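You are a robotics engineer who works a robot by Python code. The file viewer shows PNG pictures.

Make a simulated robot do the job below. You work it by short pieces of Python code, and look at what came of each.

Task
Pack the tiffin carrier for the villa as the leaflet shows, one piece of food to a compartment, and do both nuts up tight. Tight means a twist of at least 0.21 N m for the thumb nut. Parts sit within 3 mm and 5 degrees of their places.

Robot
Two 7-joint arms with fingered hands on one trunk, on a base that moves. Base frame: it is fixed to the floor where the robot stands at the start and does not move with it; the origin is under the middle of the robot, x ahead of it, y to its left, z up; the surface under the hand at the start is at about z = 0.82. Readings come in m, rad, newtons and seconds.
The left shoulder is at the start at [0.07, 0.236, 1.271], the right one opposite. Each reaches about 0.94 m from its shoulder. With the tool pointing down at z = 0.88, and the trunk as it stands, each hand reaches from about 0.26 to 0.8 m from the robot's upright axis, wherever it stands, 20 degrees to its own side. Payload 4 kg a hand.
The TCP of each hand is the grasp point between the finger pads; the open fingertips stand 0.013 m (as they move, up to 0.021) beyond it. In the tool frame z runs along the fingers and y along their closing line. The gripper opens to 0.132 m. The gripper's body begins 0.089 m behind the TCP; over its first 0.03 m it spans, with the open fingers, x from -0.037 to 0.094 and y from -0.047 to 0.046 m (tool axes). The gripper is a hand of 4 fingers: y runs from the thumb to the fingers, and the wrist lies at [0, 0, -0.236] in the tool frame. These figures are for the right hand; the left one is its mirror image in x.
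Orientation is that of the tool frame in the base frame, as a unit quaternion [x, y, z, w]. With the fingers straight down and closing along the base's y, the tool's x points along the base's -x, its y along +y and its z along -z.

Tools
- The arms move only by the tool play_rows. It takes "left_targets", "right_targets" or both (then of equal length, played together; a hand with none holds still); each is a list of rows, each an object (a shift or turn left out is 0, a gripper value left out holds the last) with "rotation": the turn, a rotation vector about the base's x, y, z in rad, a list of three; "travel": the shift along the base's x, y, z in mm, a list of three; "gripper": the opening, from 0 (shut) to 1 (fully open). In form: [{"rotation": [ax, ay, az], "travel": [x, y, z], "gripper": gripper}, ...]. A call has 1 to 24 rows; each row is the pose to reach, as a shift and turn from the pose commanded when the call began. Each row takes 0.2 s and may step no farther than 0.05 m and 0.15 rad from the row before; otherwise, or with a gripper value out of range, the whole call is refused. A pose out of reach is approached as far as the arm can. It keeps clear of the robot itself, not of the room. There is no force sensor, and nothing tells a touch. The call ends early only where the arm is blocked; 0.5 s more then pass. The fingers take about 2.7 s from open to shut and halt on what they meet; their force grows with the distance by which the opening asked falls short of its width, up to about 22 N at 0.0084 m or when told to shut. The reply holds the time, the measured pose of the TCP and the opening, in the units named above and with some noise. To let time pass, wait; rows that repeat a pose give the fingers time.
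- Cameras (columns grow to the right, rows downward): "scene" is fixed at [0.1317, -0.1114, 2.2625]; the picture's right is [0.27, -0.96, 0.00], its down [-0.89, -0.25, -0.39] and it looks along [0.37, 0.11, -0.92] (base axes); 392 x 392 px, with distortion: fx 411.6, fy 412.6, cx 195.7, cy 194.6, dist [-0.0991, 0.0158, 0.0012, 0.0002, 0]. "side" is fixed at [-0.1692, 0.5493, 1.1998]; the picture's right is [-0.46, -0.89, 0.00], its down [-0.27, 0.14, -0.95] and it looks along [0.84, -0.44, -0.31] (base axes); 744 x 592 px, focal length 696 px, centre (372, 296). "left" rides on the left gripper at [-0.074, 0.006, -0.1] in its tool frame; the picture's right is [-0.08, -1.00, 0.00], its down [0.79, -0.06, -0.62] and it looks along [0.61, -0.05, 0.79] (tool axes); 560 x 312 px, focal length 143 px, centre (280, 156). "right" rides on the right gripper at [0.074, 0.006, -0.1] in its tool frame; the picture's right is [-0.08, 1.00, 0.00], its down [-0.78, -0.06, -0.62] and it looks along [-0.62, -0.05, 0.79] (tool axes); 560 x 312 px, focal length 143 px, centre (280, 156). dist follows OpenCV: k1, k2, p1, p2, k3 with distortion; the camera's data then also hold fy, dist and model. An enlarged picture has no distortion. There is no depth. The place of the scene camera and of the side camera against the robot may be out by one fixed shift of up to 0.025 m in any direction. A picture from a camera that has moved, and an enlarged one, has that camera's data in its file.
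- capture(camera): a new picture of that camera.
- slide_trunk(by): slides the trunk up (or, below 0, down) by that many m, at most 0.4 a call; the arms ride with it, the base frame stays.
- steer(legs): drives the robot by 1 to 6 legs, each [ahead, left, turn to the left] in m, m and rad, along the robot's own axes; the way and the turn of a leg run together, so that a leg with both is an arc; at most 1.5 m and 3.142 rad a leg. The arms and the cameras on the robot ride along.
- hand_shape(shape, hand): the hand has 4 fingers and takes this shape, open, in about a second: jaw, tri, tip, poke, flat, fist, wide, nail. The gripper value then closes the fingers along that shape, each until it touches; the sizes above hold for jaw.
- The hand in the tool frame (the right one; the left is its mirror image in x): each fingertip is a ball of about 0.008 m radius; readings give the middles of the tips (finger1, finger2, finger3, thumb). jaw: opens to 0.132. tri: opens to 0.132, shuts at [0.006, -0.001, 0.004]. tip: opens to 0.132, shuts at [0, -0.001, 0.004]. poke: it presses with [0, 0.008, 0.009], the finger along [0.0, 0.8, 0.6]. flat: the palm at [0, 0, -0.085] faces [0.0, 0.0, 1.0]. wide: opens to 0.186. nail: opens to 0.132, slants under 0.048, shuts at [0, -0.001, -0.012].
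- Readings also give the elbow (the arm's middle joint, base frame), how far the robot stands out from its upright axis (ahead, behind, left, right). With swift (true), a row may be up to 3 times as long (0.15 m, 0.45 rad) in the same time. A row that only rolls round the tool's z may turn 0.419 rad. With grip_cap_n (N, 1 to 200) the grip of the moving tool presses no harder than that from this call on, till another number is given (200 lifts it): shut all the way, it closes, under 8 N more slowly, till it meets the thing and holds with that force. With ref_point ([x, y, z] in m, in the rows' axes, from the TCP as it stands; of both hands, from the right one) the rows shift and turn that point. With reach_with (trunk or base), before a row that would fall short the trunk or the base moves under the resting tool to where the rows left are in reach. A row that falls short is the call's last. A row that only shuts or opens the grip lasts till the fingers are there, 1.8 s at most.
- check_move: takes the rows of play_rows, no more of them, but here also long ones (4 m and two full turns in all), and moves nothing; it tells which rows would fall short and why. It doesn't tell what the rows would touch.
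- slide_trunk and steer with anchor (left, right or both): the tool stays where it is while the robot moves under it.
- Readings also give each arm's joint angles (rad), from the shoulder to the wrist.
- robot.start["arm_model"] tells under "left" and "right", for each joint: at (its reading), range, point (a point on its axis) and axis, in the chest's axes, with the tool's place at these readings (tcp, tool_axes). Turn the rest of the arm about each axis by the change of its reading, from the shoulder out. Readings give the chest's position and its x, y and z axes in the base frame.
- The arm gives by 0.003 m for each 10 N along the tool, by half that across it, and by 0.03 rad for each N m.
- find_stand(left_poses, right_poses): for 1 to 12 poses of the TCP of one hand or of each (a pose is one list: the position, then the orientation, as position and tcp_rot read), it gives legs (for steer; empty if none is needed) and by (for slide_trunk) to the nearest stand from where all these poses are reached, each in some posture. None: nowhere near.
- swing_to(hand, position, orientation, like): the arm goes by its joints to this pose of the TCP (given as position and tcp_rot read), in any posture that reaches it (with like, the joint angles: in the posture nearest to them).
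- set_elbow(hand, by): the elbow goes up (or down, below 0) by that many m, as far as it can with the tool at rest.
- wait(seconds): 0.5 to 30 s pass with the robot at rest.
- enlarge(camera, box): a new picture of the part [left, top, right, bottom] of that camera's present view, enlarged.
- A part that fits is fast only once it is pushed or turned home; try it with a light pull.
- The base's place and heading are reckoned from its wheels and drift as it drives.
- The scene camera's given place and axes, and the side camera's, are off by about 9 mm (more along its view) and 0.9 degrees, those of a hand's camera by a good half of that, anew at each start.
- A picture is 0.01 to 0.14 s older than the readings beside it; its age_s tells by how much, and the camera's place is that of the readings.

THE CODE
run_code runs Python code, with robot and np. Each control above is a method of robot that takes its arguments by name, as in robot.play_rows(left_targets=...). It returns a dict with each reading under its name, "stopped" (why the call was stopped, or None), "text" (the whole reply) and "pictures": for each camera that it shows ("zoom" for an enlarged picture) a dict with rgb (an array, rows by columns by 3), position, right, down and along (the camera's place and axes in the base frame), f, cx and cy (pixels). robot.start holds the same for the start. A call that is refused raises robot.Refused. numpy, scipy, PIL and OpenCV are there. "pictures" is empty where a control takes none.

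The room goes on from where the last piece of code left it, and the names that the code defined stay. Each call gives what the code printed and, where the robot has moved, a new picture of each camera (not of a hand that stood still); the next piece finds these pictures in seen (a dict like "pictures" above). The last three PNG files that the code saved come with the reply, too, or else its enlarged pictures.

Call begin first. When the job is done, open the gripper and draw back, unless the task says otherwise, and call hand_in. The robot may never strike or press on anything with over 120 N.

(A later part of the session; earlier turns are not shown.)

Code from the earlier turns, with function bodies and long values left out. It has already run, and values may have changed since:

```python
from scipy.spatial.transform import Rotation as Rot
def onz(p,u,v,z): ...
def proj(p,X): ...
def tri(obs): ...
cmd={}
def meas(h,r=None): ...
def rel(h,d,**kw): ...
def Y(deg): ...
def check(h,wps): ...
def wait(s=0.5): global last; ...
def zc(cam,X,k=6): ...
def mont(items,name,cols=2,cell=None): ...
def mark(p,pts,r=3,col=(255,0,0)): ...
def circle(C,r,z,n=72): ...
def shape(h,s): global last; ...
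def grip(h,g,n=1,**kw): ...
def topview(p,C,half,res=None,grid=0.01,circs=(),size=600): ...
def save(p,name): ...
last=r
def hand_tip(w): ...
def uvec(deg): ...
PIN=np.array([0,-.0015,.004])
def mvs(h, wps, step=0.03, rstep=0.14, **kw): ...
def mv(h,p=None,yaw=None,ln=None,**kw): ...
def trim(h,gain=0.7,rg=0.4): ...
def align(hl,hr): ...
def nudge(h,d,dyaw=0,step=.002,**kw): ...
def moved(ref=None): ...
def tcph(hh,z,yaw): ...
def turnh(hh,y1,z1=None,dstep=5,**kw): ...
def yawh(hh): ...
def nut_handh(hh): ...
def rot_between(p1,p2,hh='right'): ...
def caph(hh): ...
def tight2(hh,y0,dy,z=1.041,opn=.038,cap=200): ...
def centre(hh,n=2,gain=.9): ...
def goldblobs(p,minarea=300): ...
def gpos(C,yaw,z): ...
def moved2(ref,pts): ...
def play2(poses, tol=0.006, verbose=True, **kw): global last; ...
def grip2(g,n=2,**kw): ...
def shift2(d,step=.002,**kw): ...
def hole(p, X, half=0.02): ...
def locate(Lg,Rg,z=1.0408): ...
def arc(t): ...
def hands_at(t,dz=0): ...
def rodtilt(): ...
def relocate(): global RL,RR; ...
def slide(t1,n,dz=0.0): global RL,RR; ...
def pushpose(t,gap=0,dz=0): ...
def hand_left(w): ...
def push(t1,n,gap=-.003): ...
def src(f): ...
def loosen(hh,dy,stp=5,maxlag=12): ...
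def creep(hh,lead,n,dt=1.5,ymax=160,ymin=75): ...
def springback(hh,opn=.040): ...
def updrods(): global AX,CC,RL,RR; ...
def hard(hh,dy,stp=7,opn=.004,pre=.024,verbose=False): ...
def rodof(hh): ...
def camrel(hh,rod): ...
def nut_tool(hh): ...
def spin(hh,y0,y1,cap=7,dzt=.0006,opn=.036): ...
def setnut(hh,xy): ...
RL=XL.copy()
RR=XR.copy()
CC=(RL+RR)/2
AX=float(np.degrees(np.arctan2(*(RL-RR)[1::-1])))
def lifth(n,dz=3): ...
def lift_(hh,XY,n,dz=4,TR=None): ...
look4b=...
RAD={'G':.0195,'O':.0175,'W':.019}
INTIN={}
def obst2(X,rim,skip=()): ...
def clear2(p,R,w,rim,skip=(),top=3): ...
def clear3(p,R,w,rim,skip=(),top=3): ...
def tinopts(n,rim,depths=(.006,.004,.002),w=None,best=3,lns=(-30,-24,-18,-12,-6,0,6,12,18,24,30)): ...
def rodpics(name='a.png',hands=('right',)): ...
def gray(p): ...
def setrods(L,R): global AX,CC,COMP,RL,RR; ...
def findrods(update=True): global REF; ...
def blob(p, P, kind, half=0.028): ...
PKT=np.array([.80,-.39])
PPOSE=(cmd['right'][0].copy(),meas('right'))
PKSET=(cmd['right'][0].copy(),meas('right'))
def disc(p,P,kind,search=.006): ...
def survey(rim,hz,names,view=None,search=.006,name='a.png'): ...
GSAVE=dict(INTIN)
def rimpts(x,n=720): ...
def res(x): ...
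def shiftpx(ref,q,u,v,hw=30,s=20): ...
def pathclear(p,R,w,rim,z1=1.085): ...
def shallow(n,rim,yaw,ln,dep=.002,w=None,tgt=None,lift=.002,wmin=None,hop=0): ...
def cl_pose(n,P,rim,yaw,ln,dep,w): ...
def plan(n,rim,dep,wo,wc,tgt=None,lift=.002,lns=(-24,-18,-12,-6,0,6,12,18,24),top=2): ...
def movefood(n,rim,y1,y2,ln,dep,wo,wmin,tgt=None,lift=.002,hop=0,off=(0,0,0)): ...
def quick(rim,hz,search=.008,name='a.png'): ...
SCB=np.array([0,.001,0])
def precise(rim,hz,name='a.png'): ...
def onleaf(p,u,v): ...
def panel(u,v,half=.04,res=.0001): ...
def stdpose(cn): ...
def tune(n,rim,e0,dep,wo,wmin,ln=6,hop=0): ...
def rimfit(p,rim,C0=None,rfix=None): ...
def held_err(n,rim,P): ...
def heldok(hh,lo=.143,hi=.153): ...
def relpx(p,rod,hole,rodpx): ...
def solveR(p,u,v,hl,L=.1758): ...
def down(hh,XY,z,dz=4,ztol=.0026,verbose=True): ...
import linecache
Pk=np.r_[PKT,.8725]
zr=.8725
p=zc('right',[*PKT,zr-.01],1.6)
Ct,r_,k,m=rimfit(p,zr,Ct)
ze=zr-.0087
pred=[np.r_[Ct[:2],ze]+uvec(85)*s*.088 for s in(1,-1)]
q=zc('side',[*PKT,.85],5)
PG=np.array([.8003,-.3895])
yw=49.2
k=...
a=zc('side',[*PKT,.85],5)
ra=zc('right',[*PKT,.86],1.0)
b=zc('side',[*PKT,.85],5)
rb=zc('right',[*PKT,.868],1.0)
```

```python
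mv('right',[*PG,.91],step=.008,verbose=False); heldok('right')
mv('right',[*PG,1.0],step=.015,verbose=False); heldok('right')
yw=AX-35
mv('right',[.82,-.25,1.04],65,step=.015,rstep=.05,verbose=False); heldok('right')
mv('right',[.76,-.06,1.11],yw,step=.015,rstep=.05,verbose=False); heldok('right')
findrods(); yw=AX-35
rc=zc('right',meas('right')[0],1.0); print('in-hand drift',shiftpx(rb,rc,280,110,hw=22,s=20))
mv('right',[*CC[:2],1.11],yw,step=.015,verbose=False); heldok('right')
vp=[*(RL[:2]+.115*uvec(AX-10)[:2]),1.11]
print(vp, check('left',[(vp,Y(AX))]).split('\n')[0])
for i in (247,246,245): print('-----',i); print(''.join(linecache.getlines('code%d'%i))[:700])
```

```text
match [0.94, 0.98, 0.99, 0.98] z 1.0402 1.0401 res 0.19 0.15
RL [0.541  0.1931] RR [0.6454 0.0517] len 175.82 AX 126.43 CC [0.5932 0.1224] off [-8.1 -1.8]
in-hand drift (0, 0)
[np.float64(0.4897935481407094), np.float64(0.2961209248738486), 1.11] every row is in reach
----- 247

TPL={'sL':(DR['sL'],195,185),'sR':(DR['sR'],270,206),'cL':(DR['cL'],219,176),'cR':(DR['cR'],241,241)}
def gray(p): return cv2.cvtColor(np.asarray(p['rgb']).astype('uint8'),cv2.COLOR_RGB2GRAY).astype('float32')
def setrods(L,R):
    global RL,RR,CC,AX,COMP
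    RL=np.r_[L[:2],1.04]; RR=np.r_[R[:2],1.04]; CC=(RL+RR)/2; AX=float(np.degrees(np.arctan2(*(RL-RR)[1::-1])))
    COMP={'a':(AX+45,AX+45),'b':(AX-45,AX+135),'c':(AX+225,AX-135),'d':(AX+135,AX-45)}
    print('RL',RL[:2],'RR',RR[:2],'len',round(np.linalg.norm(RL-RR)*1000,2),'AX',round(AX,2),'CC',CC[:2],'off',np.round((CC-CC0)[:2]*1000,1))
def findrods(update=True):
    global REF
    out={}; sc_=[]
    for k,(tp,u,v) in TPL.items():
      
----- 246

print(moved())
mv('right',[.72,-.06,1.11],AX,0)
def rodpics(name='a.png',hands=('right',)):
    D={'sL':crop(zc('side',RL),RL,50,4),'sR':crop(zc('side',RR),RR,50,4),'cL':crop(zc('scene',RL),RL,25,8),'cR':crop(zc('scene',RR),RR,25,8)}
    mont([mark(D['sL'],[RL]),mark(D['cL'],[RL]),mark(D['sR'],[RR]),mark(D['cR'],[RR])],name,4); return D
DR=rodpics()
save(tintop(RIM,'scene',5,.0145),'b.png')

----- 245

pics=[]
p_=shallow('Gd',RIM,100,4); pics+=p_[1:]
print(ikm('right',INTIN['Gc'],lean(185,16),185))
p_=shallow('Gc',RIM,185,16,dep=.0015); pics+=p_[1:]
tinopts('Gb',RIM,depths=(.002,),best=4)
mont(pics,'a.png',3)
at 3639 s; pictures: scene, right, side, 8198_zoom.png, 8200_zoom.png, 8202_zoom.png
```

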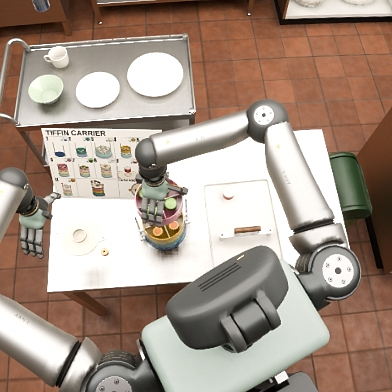

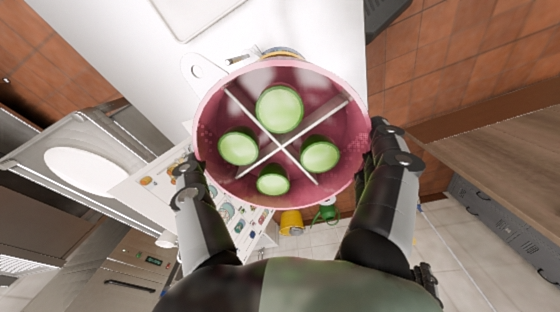

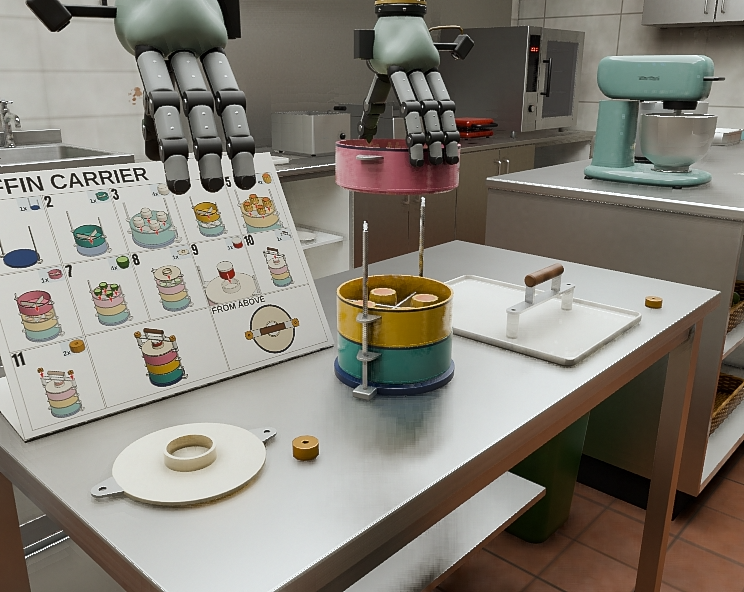

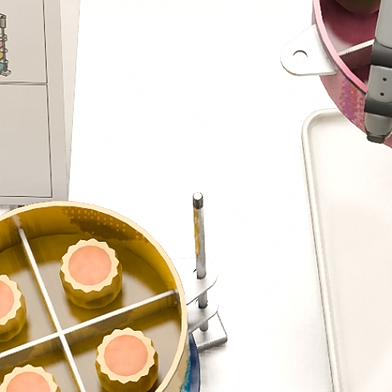

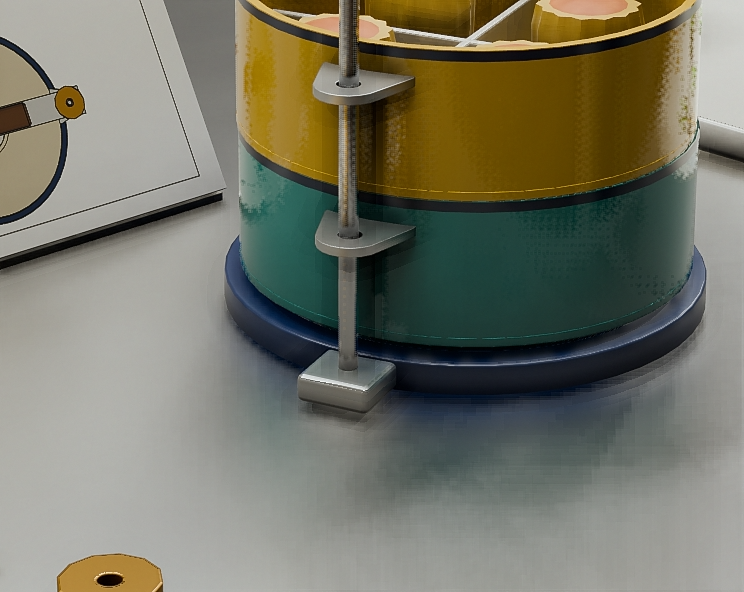

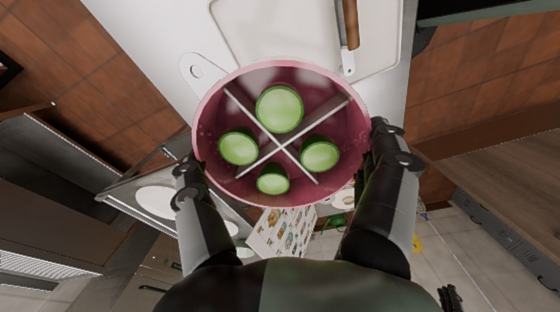

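```python
shape('left','jaw'); grip('left',.072/.132,2); heldok('right')
trim('right'); mv('right',[*CC[:2],1.07],step=.01,verbose=False)
trim('right',.5); mv('right',[*CC[:2],1.048],step=.004); wait(.5)
mv('left',[*(RL[:2]+.11*uvec(AX-10)[:2]),1.11],AX-10,0,step=.02); wait(.7); heldok('right')
D=look4b(1.047,'right','a.png'); print(meas('right')[0],moved())
```

```text
t=3645.8 right p=[0.5934 0.1233 1.048 ] rpy=[ 0.08 -0.08 91.3 ] w=0.1443 q=[ 1.672  0.187 -2.028  1.548 -1.133  0.106  0.504] stop=None err mm [0.2 0.9 0. ]
t=3649.1 left p=[0.4907 0.293  1.1106] rpy=[  0.29   0.18 116.66] w=0.0713 q=[ 1.754  0.492 -1.957  1.6   -1.265  0.152 -0.738] stop=None err mm [-1.3  1.4  0.6]
Traceback (most recent call last):
  File "code291", line 4, in <module>
    mv('left',[*(RL[:2]+.11*uvec(AX-10)[:2]),1.11],AX-10,0,step=.02); wait(.7); heldok('right')
                                                                                ~~~~~~^^^^^^^^^
  File "code274", line 3, in heldok
    w=last[hh+'_grip_width']; assert lo<w<hi,w
                                     ^^^^^^^
AssertionError: 0.1423
at 3650 s; pictures: scene, right, left, side
```

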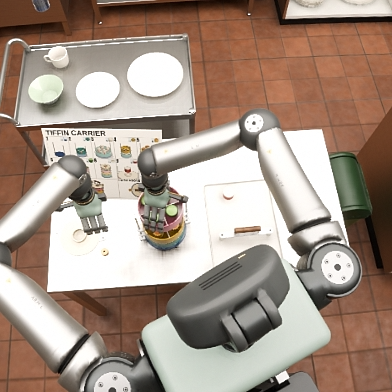

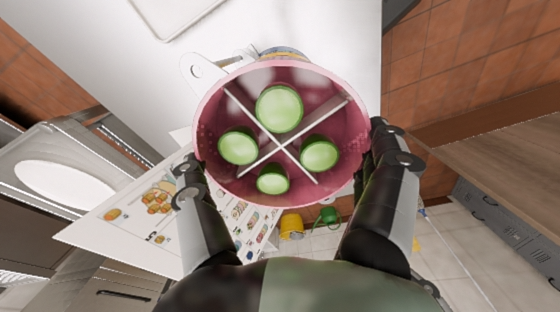

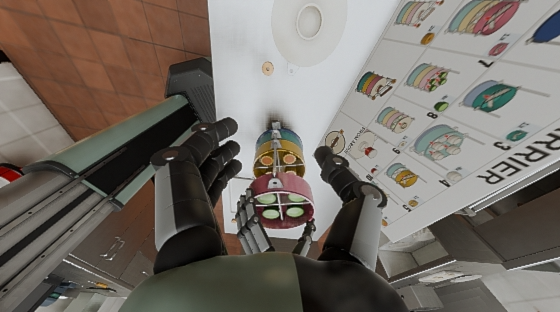

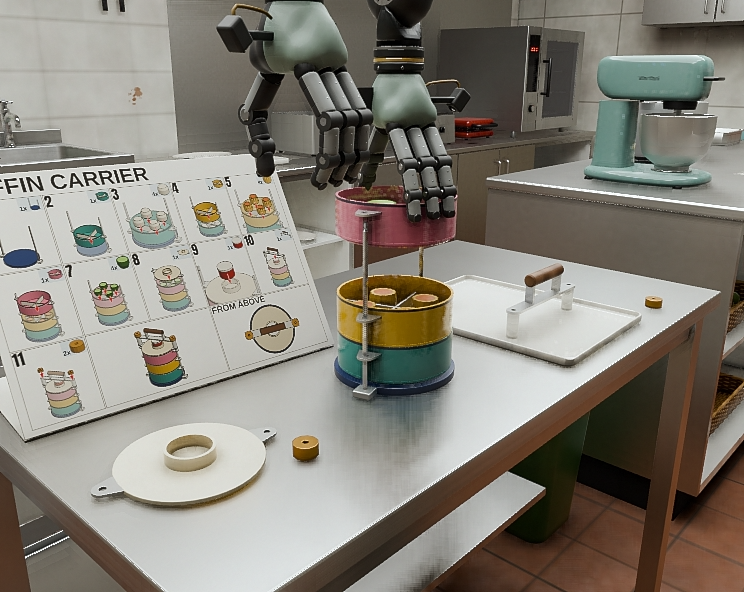

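```python
print(last['right_fingertips'],last['right_grip_width'])
rc=zc('right',meas('right')[0],1.0); print('in-hand drift',shiftpx(rb,rc,280,110,hw=22,s=20),shiftpx(rb,rc,197,72,hw=12,s=20))
D=look4b(1.047,'right','a.png'); print(meas('right')[0],moved())
```

```text
[[0.0228, 0.0783, 0.0027], [0.0003, 0.08, 0.0021], [-0.0234, 0.0774, 0.0043], [0.0008, -0.0829, -0.0008]] 0.1423
in-hand drift (0, 0) (1, 0)
[0.5937 0.123  1.0482] [(0, 0, 1.0), (0, 0, 1.0)]
at 3650 s; pictures: a.png
```

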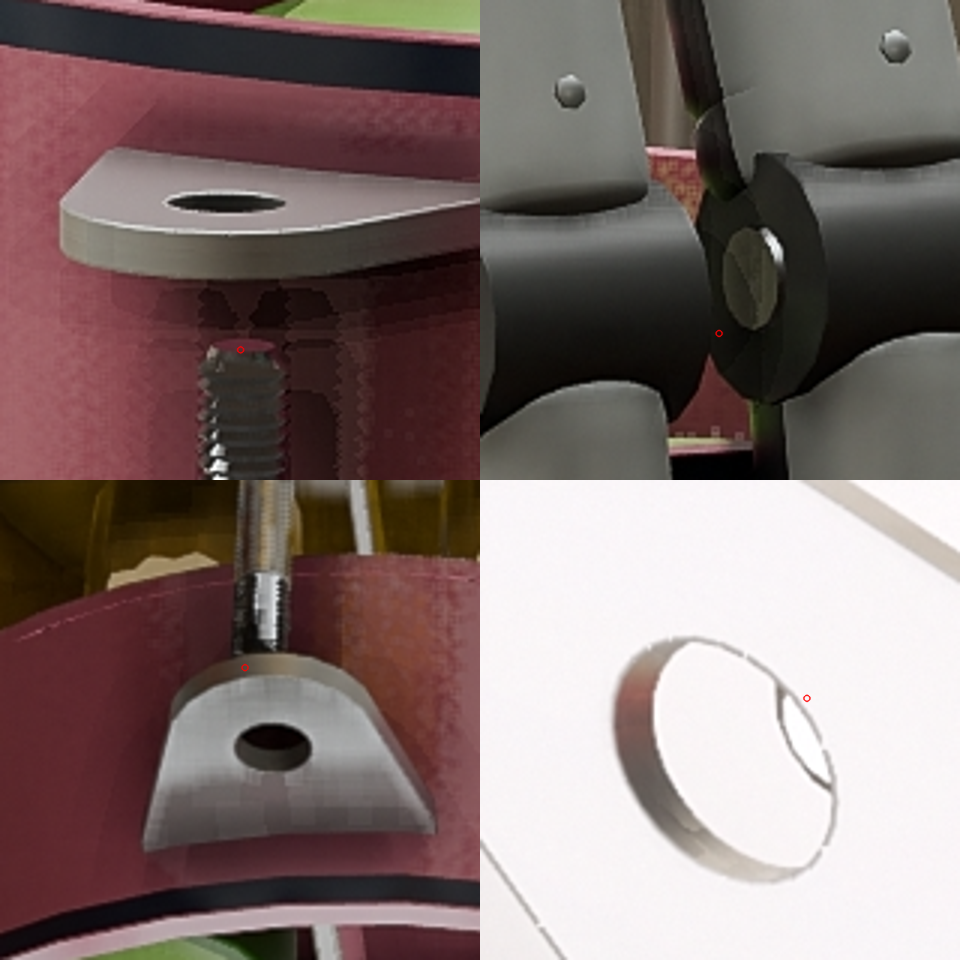

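```python
mL=proj(D['l'],RL)[0]
hl,e=tri([relpx(D['s'],RL,(226,203),(243,347)),relpx(D['l'],RL,(273,267),(262,mL[1]))]); print(e)
ob=relpx(D['r'],RR,(244,279),(353,240))
hr=solveR(*ob,hl); c1,a1=align(hl,hr)
for z in (1.048,1.049,1.050,1.051,1.052): print(z,np.round((onz(*ob,z)-RR)*1000,2))
```

```text
[np.float64(0.00039696867930028614), np.float64(0.0003969686793003743)]
L [ 1.97 -0.11  9.01] R [2.88 0.7  3.54] dist 175.8 centre [2.42 0.29] turn 0.39
1.048 [0.56 0.29 8.  ]
1.049 [0.04 0.2  9.  ]
1.05 [-0.48  0.11 10.  ]
1.051 [-1.    0.02 11.  ]
1.052 [-1.52 -0.07 12.  ]
at 3650 s; pictures: none, as the robot has not moved
```

```python
nudge('right',[-1.3,-.25,-3.5],.2,step=.001); wait(.7)
D=look4b(1.044,'right','a.png'); print(meas('right')[0],last['right_grip_width'],moved())
```

```text
t=3650.9 right p=[0.593  0.1226 1.0456] rpy=[ 0.24 -0.08 91.78] w=0.1423 q=[ 1.667  0.185 -2.03   1.546 -1.129  0.103  0.496] stop=None err mm [1.1 0.4 1.1]
[0.5928 0.1227 1.0457] 0.1423 [(0, 0, 1.0), (0, 0, 1.0)]
at 3652 s; pictures: scene, right, side, a.png
```

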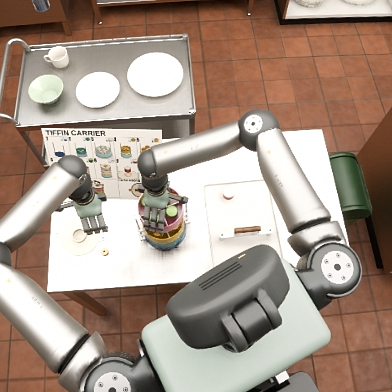

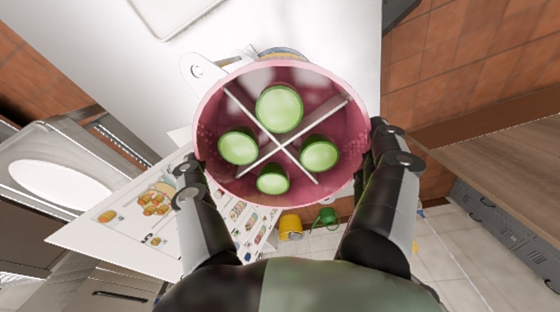

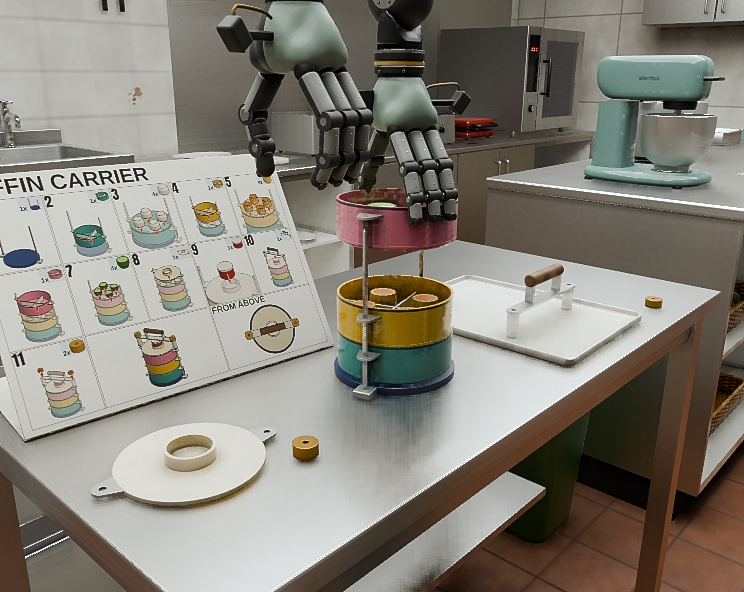

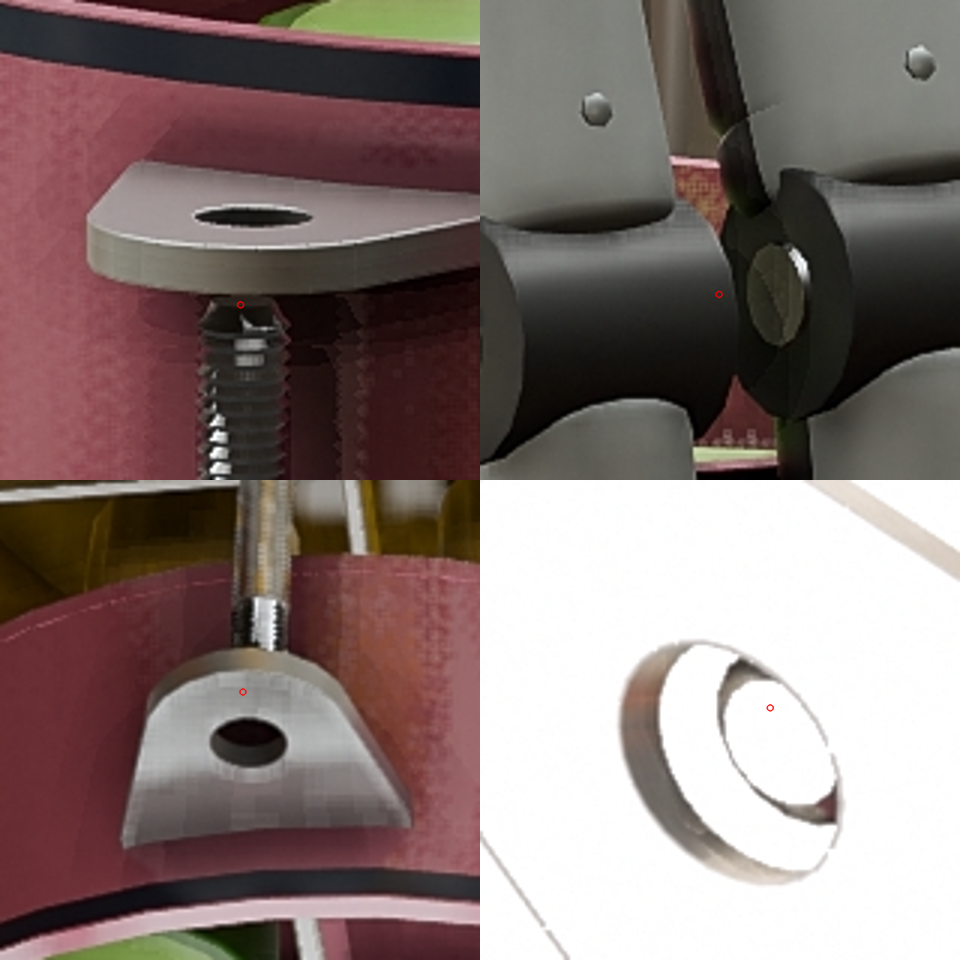

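```python
mL=proj(D['l'],RL)[0]
hl,e=tri([relpx(D['s'],RL,(253,216),(243,302)),relpx(D['l'],RL,(249,263),(262,mL[1]))]); print(e)
ob=relpx(D['r'],RR,(251,282),(301,262))
hr=solveR(*ob,hl); c1,a1=align(hl,hr)
for z in (1.044,1.045,1.046,1.047): print(z,np.round((onz(*ob,z)-RR)*1000,2))
```

```text
[np.float64(0.00048684021752509526), np.float64(0.00048684021752509954)]
L [-0.4  -0.88  5.73] R [1.18 0.38 1.84] dist 175.8 centre [ 0.39 -0.25] turn 0.66
1.044 [0.07 0.18 4.  ]
1.045 [-0.44  0.09  5.  ]
1.046 [-0.95 -0.    6.  ]
1.047 [-1.47 -0.09  7.  ]
at 3652 s; pictures: none, as the robot has not moved
```

```python
nudge('right',[.1,.2,-1],-.25,step=.001); wait(.5)
ok=True; xs_=[]
for i in range(5):
    nudge('right',[0,0,-2],step=.0008,verbose=False); mp=meas('right')[0]; xs_.append(mp[:2]); print(mp,round((mp[2]-cmd['right'][0][2])*1000,1),last['right_grip_width'],moved())
    if mp[2]-cmd['right'][0][2]>.0027: ok=False; break
wait(.5); D=look4b(1.036,'right','a.png')
```

```text
t=3652.3 right p=[0.5937 0.1229 1.0444] rpy=[-0.16  0.   91.3 ] w=0.1423 q=[ 1.665  0.182 -2.03   1.546 -1.131  0.098  0.506] stop=None err mm [1.7 0.5 0.9]
[0.5927 0.1218 1.041 ] -0.5 0.1451 [(0, 0, 1.0), (0, 0, 1.0)]
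[0.5916 0.1223 1.0396] 0.1 0.1451 [(0, 0, 1.0), (0, 0, 1.0)]
[0.5923 0.1223 1.0394] 1.9 0.1451 [(0, 0, 1.0), (0, 0, 1.0)]
[0.5928 0.1234 1.0361] 0.6 0.1451 [(0, 0, 1.0), (0, 0, 1.0)]
[0.5928 0.1218 1.0348] 1.3 0.1451 [(0, 0, 1.0), (0, 0, 1.0)]
at 3658 s; pictures: scene, right, side, a.png
```

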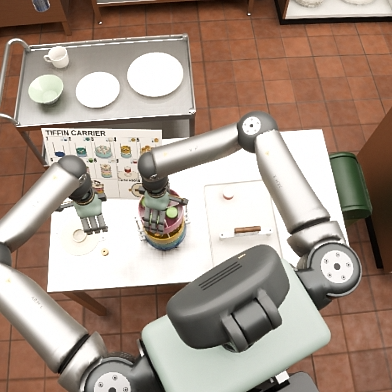

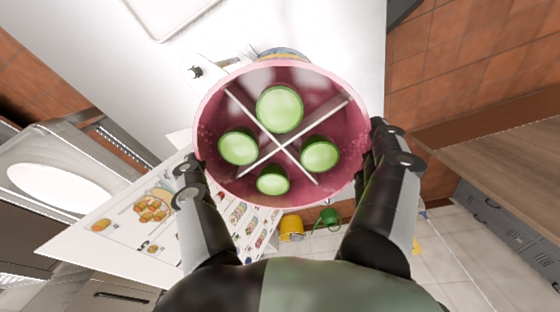

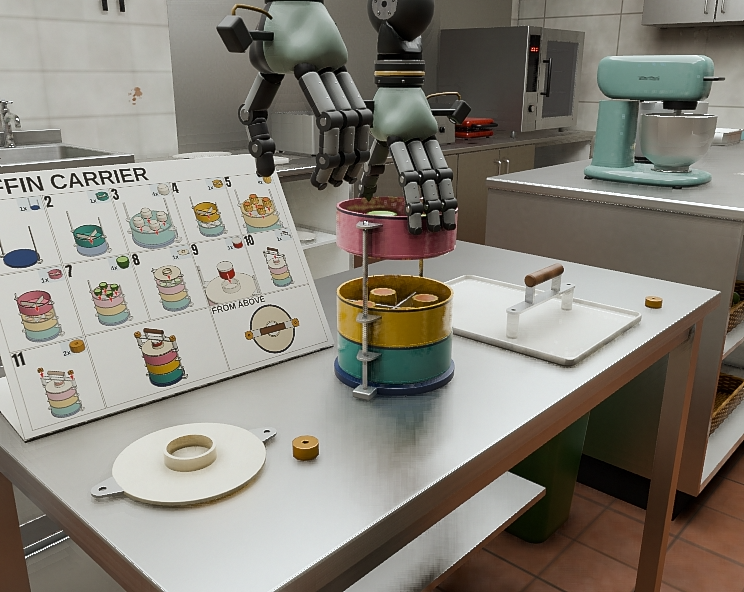

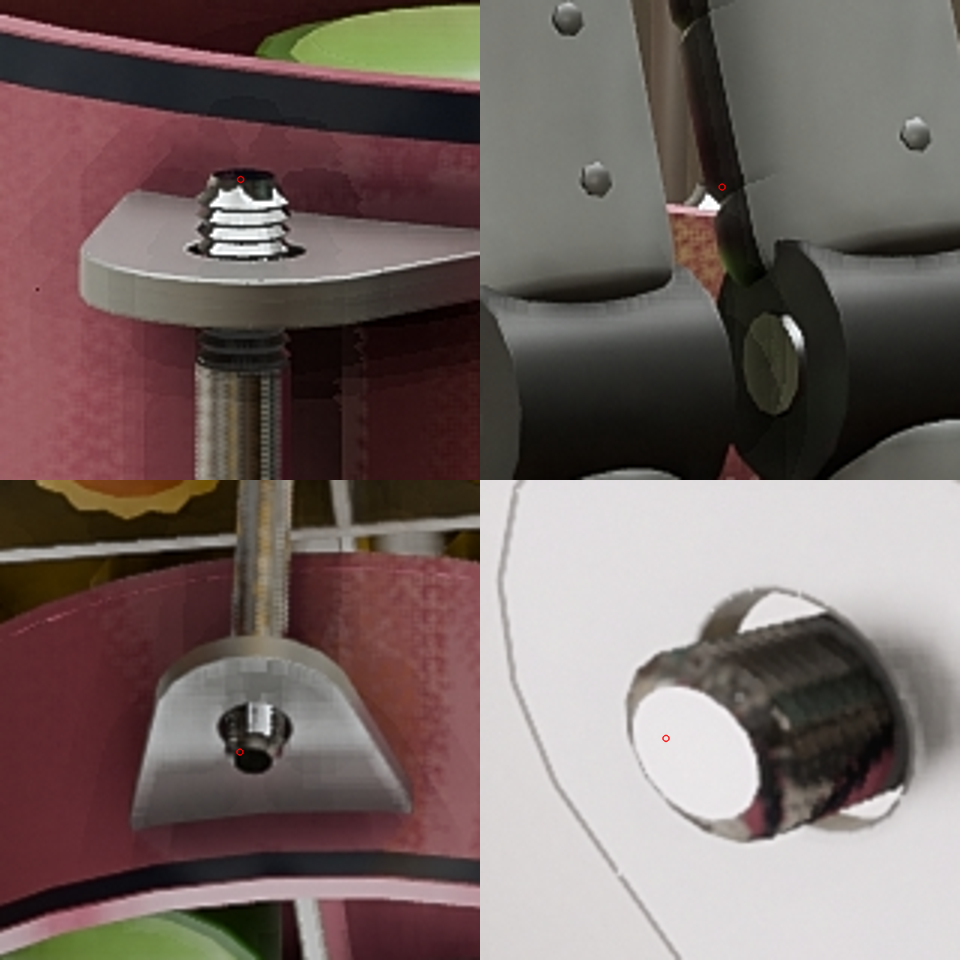

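```python
XY=np.array([.5927,.1222])
ok=down('right',XY,1.018,dz=2.5) and down('right',XY,.980,dz=5)
wait(.5); save(zc('side',[CC[0],CC[1],.94],4.5),'a.png'); print(ok)
```

```text
[0.5932 0.1235 1.0319] 0.9 0.145 (0, 0, 1.0)
[0.5921 0.1227 1.0287] 0.2 0.1432 (0, 0, 1.0)
[0.5928 0.1227 1.0265] 0.5 0.1432 (0, 0, 1.0)
[0.5917 0.1211 1.024 ] 0.5 0.1432 (0, 0, 1.0)
[0.5926 0.1214 1.0201] -0.9 0.1432 (0, 0, 1.0)
[0.5927 0.1229 1.018 ] -0.5 0.1432 (0, 0, 1.0)
[0.5927 0.1228 1.018 ] 0.0 0.1432 (0, 0, 1.0)
[0.593  0.1223 1.0142] 1.2 0.1427 (0, 0, 1.0)
[0.5925 0.1226 1.0086] 0.6 0.1427 (0, 0, 1.0)
[0.5925 0.1229 1.003 ] -0.0 0.1427 (0, 0, 1.0)
[0.5927 0.1228 0.9983] 0.3 0.1427 (0, 0, 1.0)
[0.5929 0.1221 0.9938] 0.8 0.1427 (0, 0, 1.0)
[0.5925 0.1217 0.9891] 1.1 0.1427 (0, 0, 1.0)
[0.5909 0.1225 0.9833] 0.3 0.1428 (0, 0, 1.0)
[0.5918 0.122  0.9801] 0.1 0.1428 (0, 0, 1.0)
True
at 3671 s; pictures: scene, right, side, a.png
```

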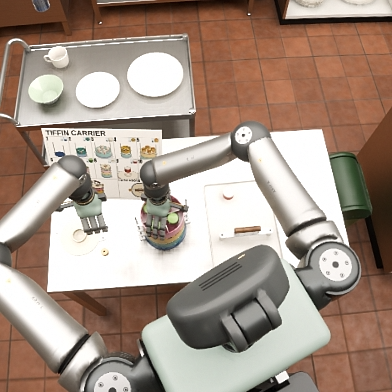

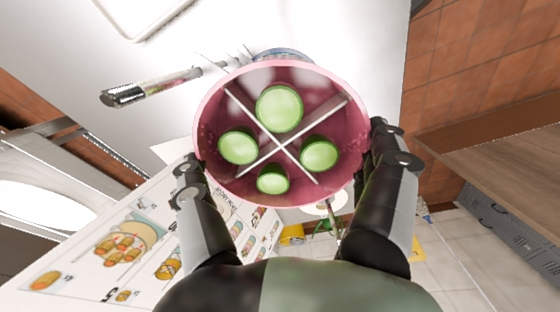

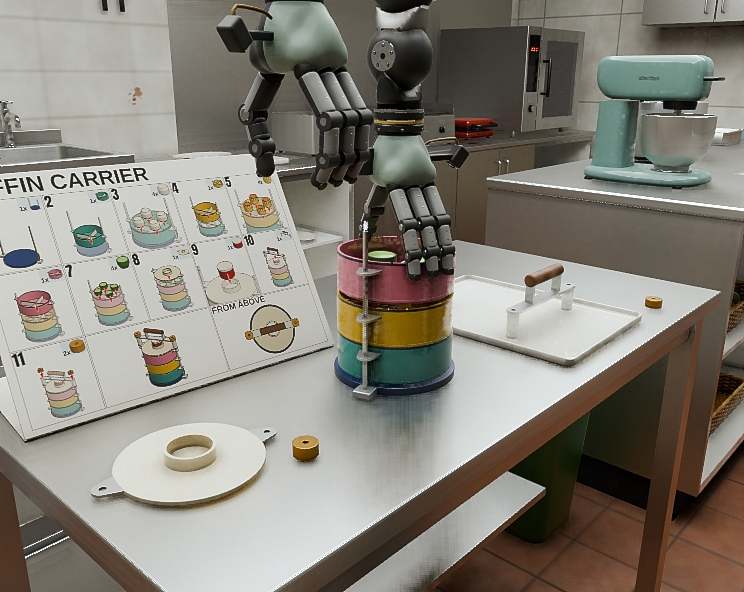

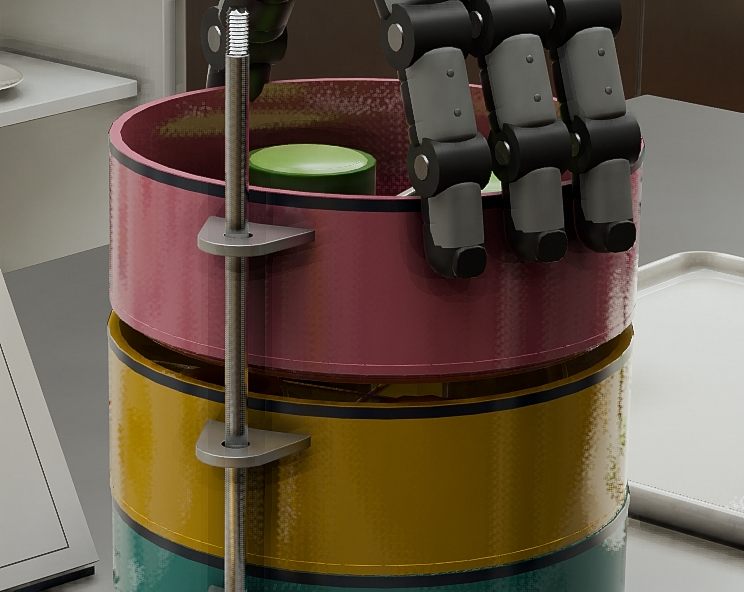

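```python
ok=down('right',XY,.9695,dz=1.5,ztol=.0022); wait(.5)
a=zc('side',[CC[0],CC[1],.94],4.5); save(mark(a,np.r_[circle(CC,.075,.9805),circle(CC,.075,.9325)],1.2),'a.png')
```

```text
[0.5925 0.1219 0.9793] 0.8 0.1428 (0, 0, 1.0)
[0.5923 0.1216 0.9786] 1.6 0.1428 (0, 0, 1.0)
[0.5929 0.1212 0.9749] -0.6 0.1428 (0, 0, 1.0)
[0.592  0.1232 0.9742] 0.2 0.1428 (0, 0, 1.0)
[0.5918 0.122  0.974 ] 1.5 0.1428 (0, 0, 1.0)
[0.5928 0.1226 0.973 ] 2.0 0.1429 (0, 0, 1.0)
[0.593  0.1226 0.9728] 3.3 0.1429 (0, 0, 1.0)
blocked 3.3
at 3677 s; pictures: scene, right, side, a.png
```

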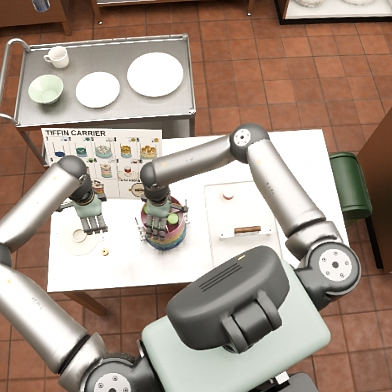

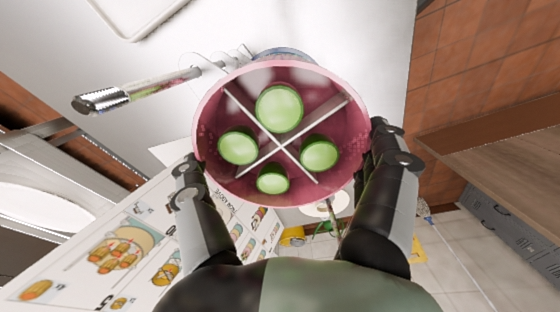

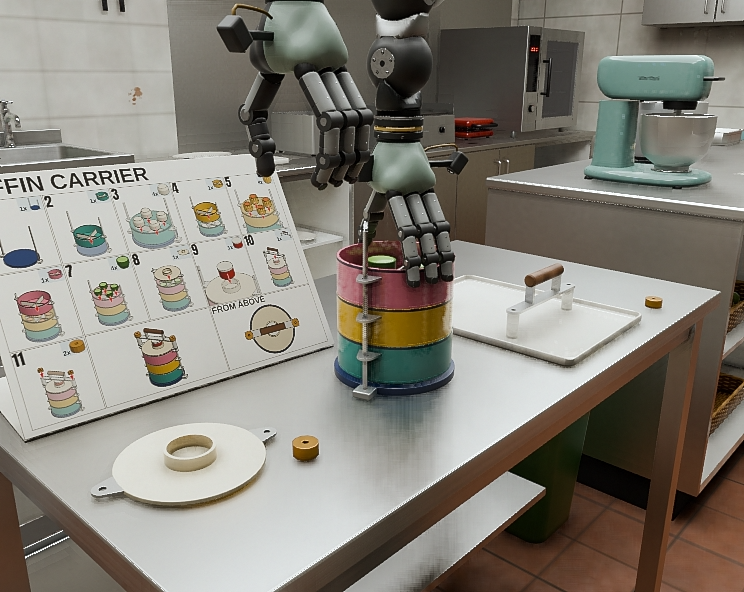

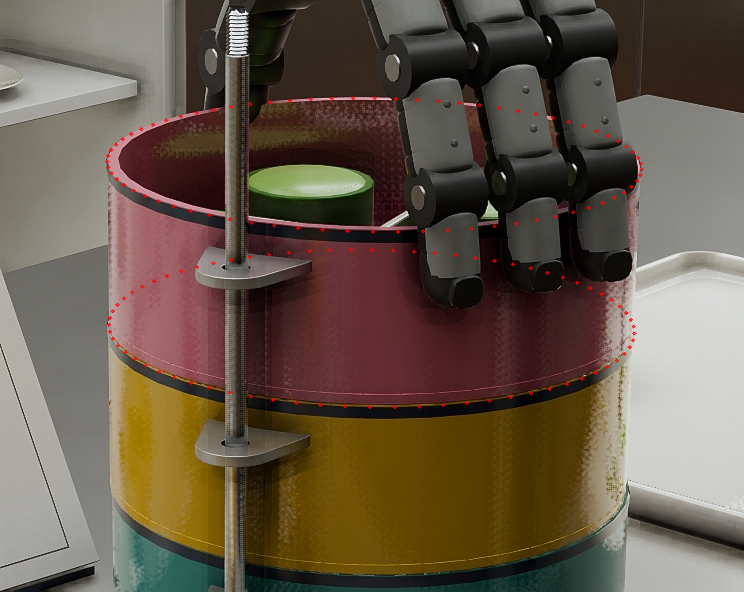

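```python
nudge('right',[0,0,1.5],verbose=False)
grip('right',.82,2); grip('right',.92,2); print(last['right_grip_width'],moved())
mv('left',[.44,.40,1.12],100,0,verbose=False)
mv('right',[*CC[:2],1.11],None,0,step=.015,verbose=False); mv('right',[.72,-.06,1.11],AX,0,verbose=False)
shape('right','tip'); grip('right',.045/.132,2,grip_cap_n=4)
RIM=.9805; findrods()
b=zc('side',[CC[0],CC[1],.94],4.5); save(mark(b,np.r_[circle(CC,.075,RIM),circle(CC,.075,.9325)],1.2),'b.png')
Rz=Rot.from_euler('z',AX-121.7,degrees=True); INTIN.clear(); print(GSAVE)
for n in GSAVE: INTIN[n]=np.r_[(CC+Rz.apply(np.r_[GSAVE[n][:2],1.04]-np.array([.6001,.1253,1.04])))[:2],RIM-.0145]
quick(RIM,.0145,search=.01); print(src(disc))
```

```text
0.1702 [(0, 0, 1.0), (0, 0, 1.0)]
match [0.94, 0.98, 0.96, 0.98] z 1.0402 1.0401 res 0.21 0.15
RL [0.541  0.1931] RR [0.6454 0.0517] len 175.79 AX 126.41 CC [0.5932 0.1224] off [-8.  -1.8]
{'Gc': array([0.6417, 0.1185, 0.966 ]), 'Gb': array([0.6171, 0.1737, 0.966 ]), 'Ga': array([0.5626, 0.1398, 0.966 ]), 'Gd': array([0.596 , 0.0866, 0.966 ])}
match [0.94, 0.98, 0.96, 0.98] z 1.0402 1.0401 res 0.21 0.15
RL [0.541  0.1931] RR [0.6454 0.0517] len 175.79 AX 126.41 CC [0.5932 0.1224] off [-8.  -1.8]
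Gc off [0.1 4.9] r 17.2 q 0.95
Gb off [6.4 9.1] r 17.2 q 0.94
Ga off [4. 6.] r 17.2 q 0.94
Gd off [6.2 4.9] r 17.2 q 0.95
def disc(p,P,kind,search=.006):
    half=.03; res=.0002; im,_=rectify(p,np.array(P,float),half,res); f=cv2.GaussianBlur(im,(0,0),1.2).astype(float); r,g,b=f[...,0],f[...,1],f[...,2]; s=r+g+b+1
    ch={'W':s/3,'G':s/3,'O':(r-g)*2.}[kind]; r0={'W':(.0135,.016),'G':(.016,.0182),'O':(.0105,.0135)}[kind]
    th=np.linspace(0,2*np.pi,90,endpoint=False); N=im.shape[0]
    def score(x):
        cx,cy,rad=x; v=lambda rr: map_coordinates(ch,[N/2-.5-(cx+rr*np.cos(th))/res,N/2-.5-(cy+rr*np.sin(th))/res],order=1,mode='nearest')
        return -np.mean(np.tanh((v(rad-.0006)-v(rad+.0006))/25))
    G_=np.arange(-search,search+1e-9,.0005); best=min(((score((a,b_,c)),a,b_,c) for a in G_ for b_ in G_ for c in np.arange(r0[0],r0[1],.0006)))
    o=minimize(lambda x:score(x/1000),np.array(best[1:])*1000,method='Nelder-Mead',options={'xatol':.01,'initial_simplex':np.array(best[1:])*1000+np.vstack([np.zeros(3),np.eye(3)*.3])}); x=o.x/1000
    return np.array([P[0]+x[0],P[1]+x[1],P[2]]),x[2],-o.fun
at 3691 s; pictures: scene, right, left, side, b.png, a.png
```

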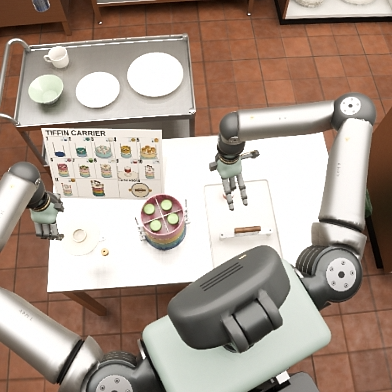

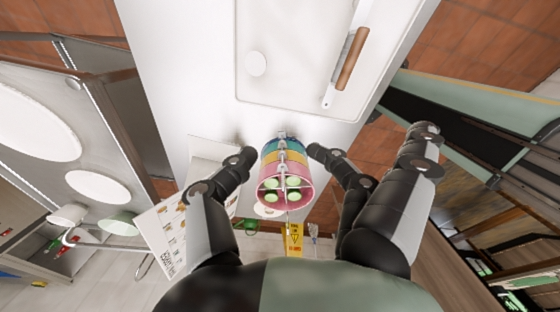

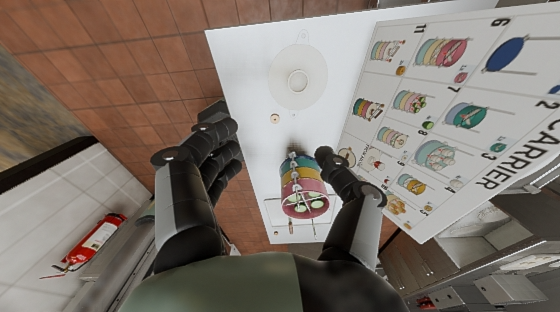

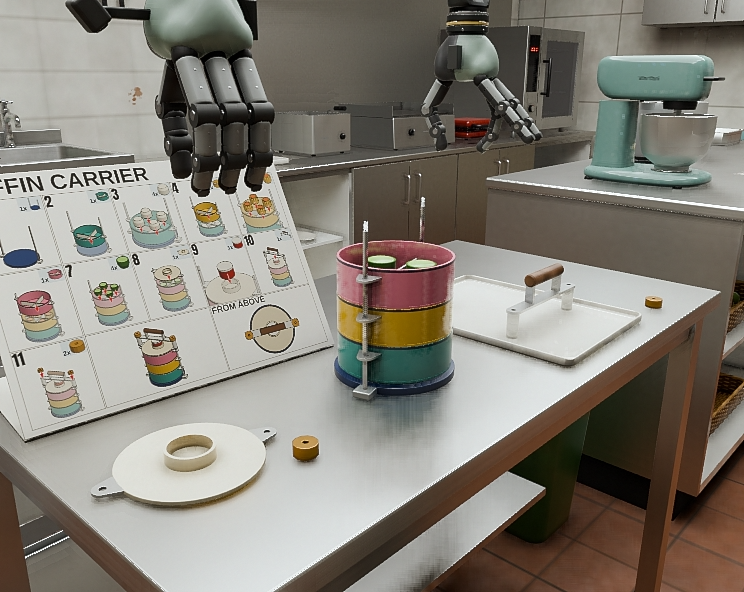

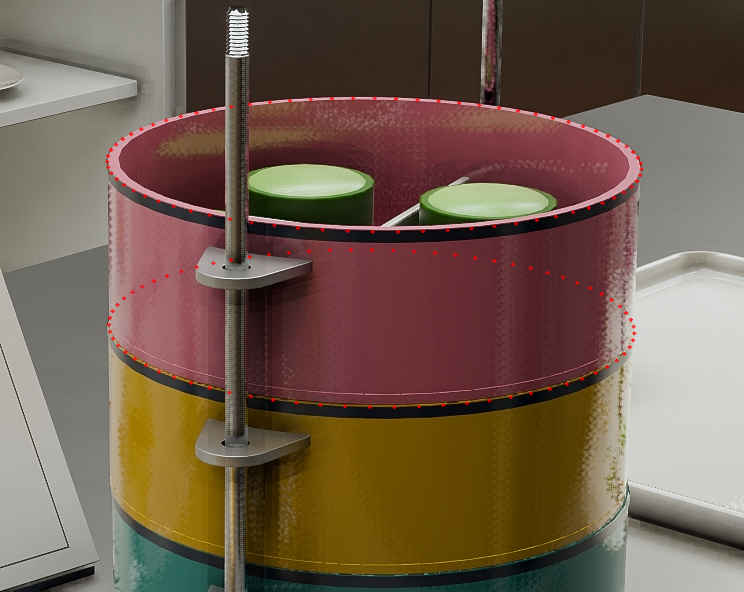

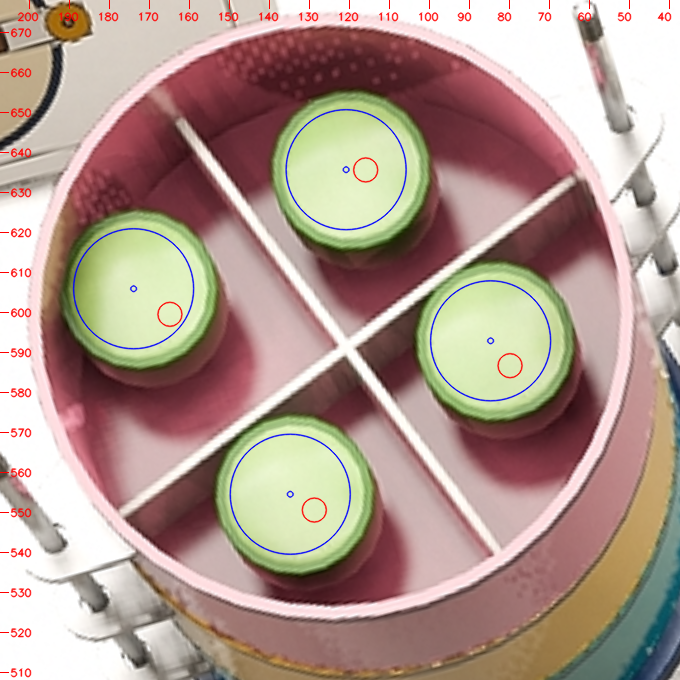

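```python
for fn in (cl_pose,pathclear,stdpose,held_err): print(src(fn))
print(RAD)
PL={}
for n in INTIN:
    PL[n]=plan(n,RIM,.0015,.045,.038,lift=.001)
```

```text
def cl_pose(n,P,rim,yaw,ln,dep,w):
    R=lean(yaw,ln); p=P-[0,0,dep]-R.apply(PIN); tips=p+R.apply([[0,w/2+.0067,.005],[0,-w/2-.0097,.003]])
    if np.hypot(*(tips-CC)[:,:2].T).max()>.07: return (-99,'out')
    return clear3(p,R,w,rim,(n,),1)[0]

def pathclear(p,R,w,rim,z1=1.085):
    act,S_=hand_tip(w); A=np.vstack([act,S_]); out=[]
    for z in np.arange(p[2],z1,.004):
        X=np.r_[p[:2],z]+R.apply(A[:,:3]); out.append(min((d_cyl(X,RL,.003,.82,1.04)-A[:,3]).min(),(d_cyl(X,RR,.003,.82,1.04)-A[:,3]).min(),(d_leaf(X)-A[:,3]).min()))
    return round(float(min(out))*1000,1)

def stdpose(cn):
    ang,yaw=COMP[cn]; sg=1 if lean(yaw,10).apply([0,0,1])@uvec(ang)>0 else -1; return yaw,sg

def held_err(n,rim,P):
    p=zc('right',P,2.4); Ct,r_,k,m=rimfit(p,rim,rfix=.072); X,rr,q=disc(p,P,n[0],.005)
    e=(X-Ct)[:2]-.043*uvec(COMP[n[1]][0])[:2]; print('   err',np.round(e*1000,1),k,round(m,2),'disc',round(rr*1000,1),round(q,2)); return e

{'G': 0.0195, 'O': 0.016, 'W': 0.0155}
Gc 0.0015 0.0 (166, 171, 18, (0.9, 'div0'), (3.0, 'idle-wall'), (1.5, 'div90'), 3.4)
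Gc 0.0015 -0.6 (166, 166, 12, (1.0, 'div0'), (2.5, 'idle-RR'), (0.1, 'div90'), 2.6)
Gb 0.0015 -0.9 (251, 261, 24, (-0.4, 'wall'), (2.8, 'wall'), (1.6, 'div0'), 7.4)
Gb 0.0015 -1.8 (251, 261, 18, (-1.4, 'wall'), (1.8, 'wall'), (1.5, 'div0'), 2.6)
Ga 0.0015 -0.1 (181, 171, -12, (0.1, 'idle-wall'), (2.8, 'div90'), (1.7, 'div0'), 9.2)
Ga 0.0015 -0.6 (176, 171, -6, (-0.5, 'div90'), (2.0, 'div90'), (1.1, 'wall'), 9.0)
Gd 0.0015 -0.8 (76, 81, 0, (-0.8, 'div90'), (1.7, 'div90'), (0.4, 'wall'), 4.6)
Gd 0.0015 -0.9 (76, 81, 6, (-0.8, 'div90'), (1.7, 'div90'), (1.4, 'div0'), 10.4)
at 3691 s; pictures: none, as the robot has not moved
```

```python
print(PIN)
for dep in (.0005,-.0005):
  for n in INTIN:
    PL[n,dep]=plan(n,RIM,dep,.0435,.038,lift=.001,lns=(-24,-18,-12,-6,0,6,12,18,24,30))
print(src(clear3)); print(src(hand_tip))
```

```text
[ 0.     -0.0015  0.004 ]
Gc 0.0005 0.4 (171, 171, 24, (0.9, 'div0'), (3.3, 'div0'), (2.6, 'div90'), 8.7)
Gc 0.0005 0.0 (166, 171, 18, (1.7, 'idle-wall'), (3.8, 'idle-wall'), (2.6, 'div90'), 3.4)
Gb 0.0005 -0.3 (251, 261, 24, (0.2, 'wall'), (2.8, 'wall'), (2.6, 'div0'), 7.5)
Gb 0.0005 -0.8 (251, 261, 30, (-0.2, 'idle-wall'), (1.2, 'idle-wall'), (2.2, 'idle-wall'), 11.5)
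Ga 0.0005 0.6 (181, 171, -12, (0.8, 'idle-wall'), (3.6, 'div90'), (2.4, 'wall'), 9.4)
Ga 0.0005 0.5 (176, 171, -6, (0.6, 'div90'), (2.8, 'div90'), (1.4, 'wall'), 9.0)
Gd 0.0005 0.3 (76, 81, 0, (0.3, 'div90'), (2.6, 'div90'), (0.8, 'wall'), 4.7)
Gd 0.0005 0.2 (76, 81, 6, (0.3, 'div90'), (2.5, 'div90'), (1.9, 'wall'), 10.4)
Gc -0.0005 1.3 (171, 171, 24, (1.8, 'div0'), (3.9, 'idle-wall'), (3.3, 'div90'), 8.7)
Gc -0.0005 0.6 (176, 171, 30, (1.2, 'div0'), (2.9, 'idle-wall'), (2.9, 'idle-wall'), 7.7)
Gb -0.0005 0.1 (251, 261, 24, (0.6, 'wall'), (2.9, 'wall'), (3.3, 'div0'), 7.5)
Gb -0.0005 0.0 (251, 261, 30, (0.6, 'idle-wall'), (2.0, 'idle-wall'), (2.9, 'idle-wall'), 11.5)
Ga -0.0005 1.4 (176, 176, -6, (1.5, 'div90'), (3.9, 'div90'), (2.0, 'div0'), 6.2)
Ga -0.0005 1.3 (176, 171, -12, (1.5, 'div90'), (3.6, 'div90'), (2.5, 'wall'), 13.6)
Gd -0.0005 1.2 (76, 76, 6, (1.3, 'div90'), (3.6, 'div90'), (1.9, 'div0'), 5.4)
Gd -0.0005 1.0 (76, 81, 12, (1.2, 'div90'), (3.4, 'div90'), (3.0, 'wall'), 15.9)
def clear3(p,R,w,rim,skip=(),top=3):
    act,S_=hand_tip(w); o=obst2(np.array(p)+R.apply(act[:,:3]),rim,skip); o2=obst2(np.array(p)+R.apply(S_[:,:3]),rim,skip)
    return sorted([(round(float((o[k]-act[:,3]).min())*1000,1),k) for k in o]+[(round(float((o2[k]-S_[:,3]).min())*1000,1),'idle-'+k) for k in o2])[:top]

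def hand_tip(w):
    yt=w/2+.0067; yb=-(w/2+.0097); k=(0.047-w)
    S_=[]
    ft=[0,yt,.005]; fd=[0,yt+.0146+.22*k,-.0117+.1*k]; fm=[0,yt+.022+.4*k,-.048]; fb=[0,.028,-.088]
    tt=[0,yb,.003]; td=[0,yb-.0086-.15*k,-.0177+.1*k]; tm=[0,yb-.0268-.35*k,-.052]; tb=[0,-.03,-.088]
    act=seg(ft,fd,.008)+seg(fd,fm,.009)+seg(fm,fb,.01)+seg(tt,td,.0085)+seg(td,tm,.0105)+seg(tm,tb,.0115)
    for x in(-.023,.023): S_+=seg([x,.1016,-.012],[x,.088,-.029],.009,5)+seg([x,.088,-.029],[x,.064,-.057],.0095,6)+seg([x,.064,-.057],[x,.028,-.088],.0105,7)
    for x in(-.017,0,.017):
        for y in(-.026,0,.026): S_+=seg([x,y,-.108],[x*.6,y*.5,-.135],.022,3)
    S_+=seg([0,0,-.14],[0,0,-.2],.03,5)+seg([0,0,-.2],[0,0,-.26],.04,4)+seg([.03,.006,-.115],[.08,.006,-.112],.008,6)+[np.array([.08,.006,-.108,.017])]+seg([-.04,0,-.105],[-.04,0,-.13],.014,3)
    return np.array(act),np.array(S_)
at 3691 s; pictures: none, as the robot has not moved
```

```python
pics=movefood('Gc',RIM,171,171,24,.001,.0438,.031,lift=.001)
m_=moved()
if max(abs(m_[0][0]),abs(m_[0][1]))<2:
    pics+=movefood('Ga',RIM,178,171,-10,.001,.0438,.031,lift=.001)
mont(pics,'b.png',3)
quick(RIM,.0145,search=.01)
```

```text
Gc err [-0.7 -0.3  2.2] held 0.0335 [(0, 0, 1.0), (0, 0, 1.0)]
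  moved, w 0.0334
  carrier [(0, 0, 1.0), (0, 0, 1.0)]
Ga err [1.  0.4 2.8] held 0.0311 [(0, 0, 1.0), (0, 0, 1.0)]
  moved, w 0.0308
  carrier [(0, 0, 1.0), (0, 0, 1.0)]
match [0.94, 0.98, 0.99, 0.98] z 1.0403 1.0401 res 0.21 0.17
RL [0.541  0.1931] RR [0.6454 0.0517] len 175.85 AX 126.45 CC [0.5932 0.1224] off [-8.1 -1.8]
Gc off [-1.  -1.3] r 17.2 q 0.95
Gb off [5.8 9.4] r 17.2 q 0.95
Ga off [-1.5 -6.1] r 17.2 q 0.93
Gd off [5.6 5.2] r 17.2 q 0.95
at 3727 s; pictures: scene, right, side, b.png, a.png
```

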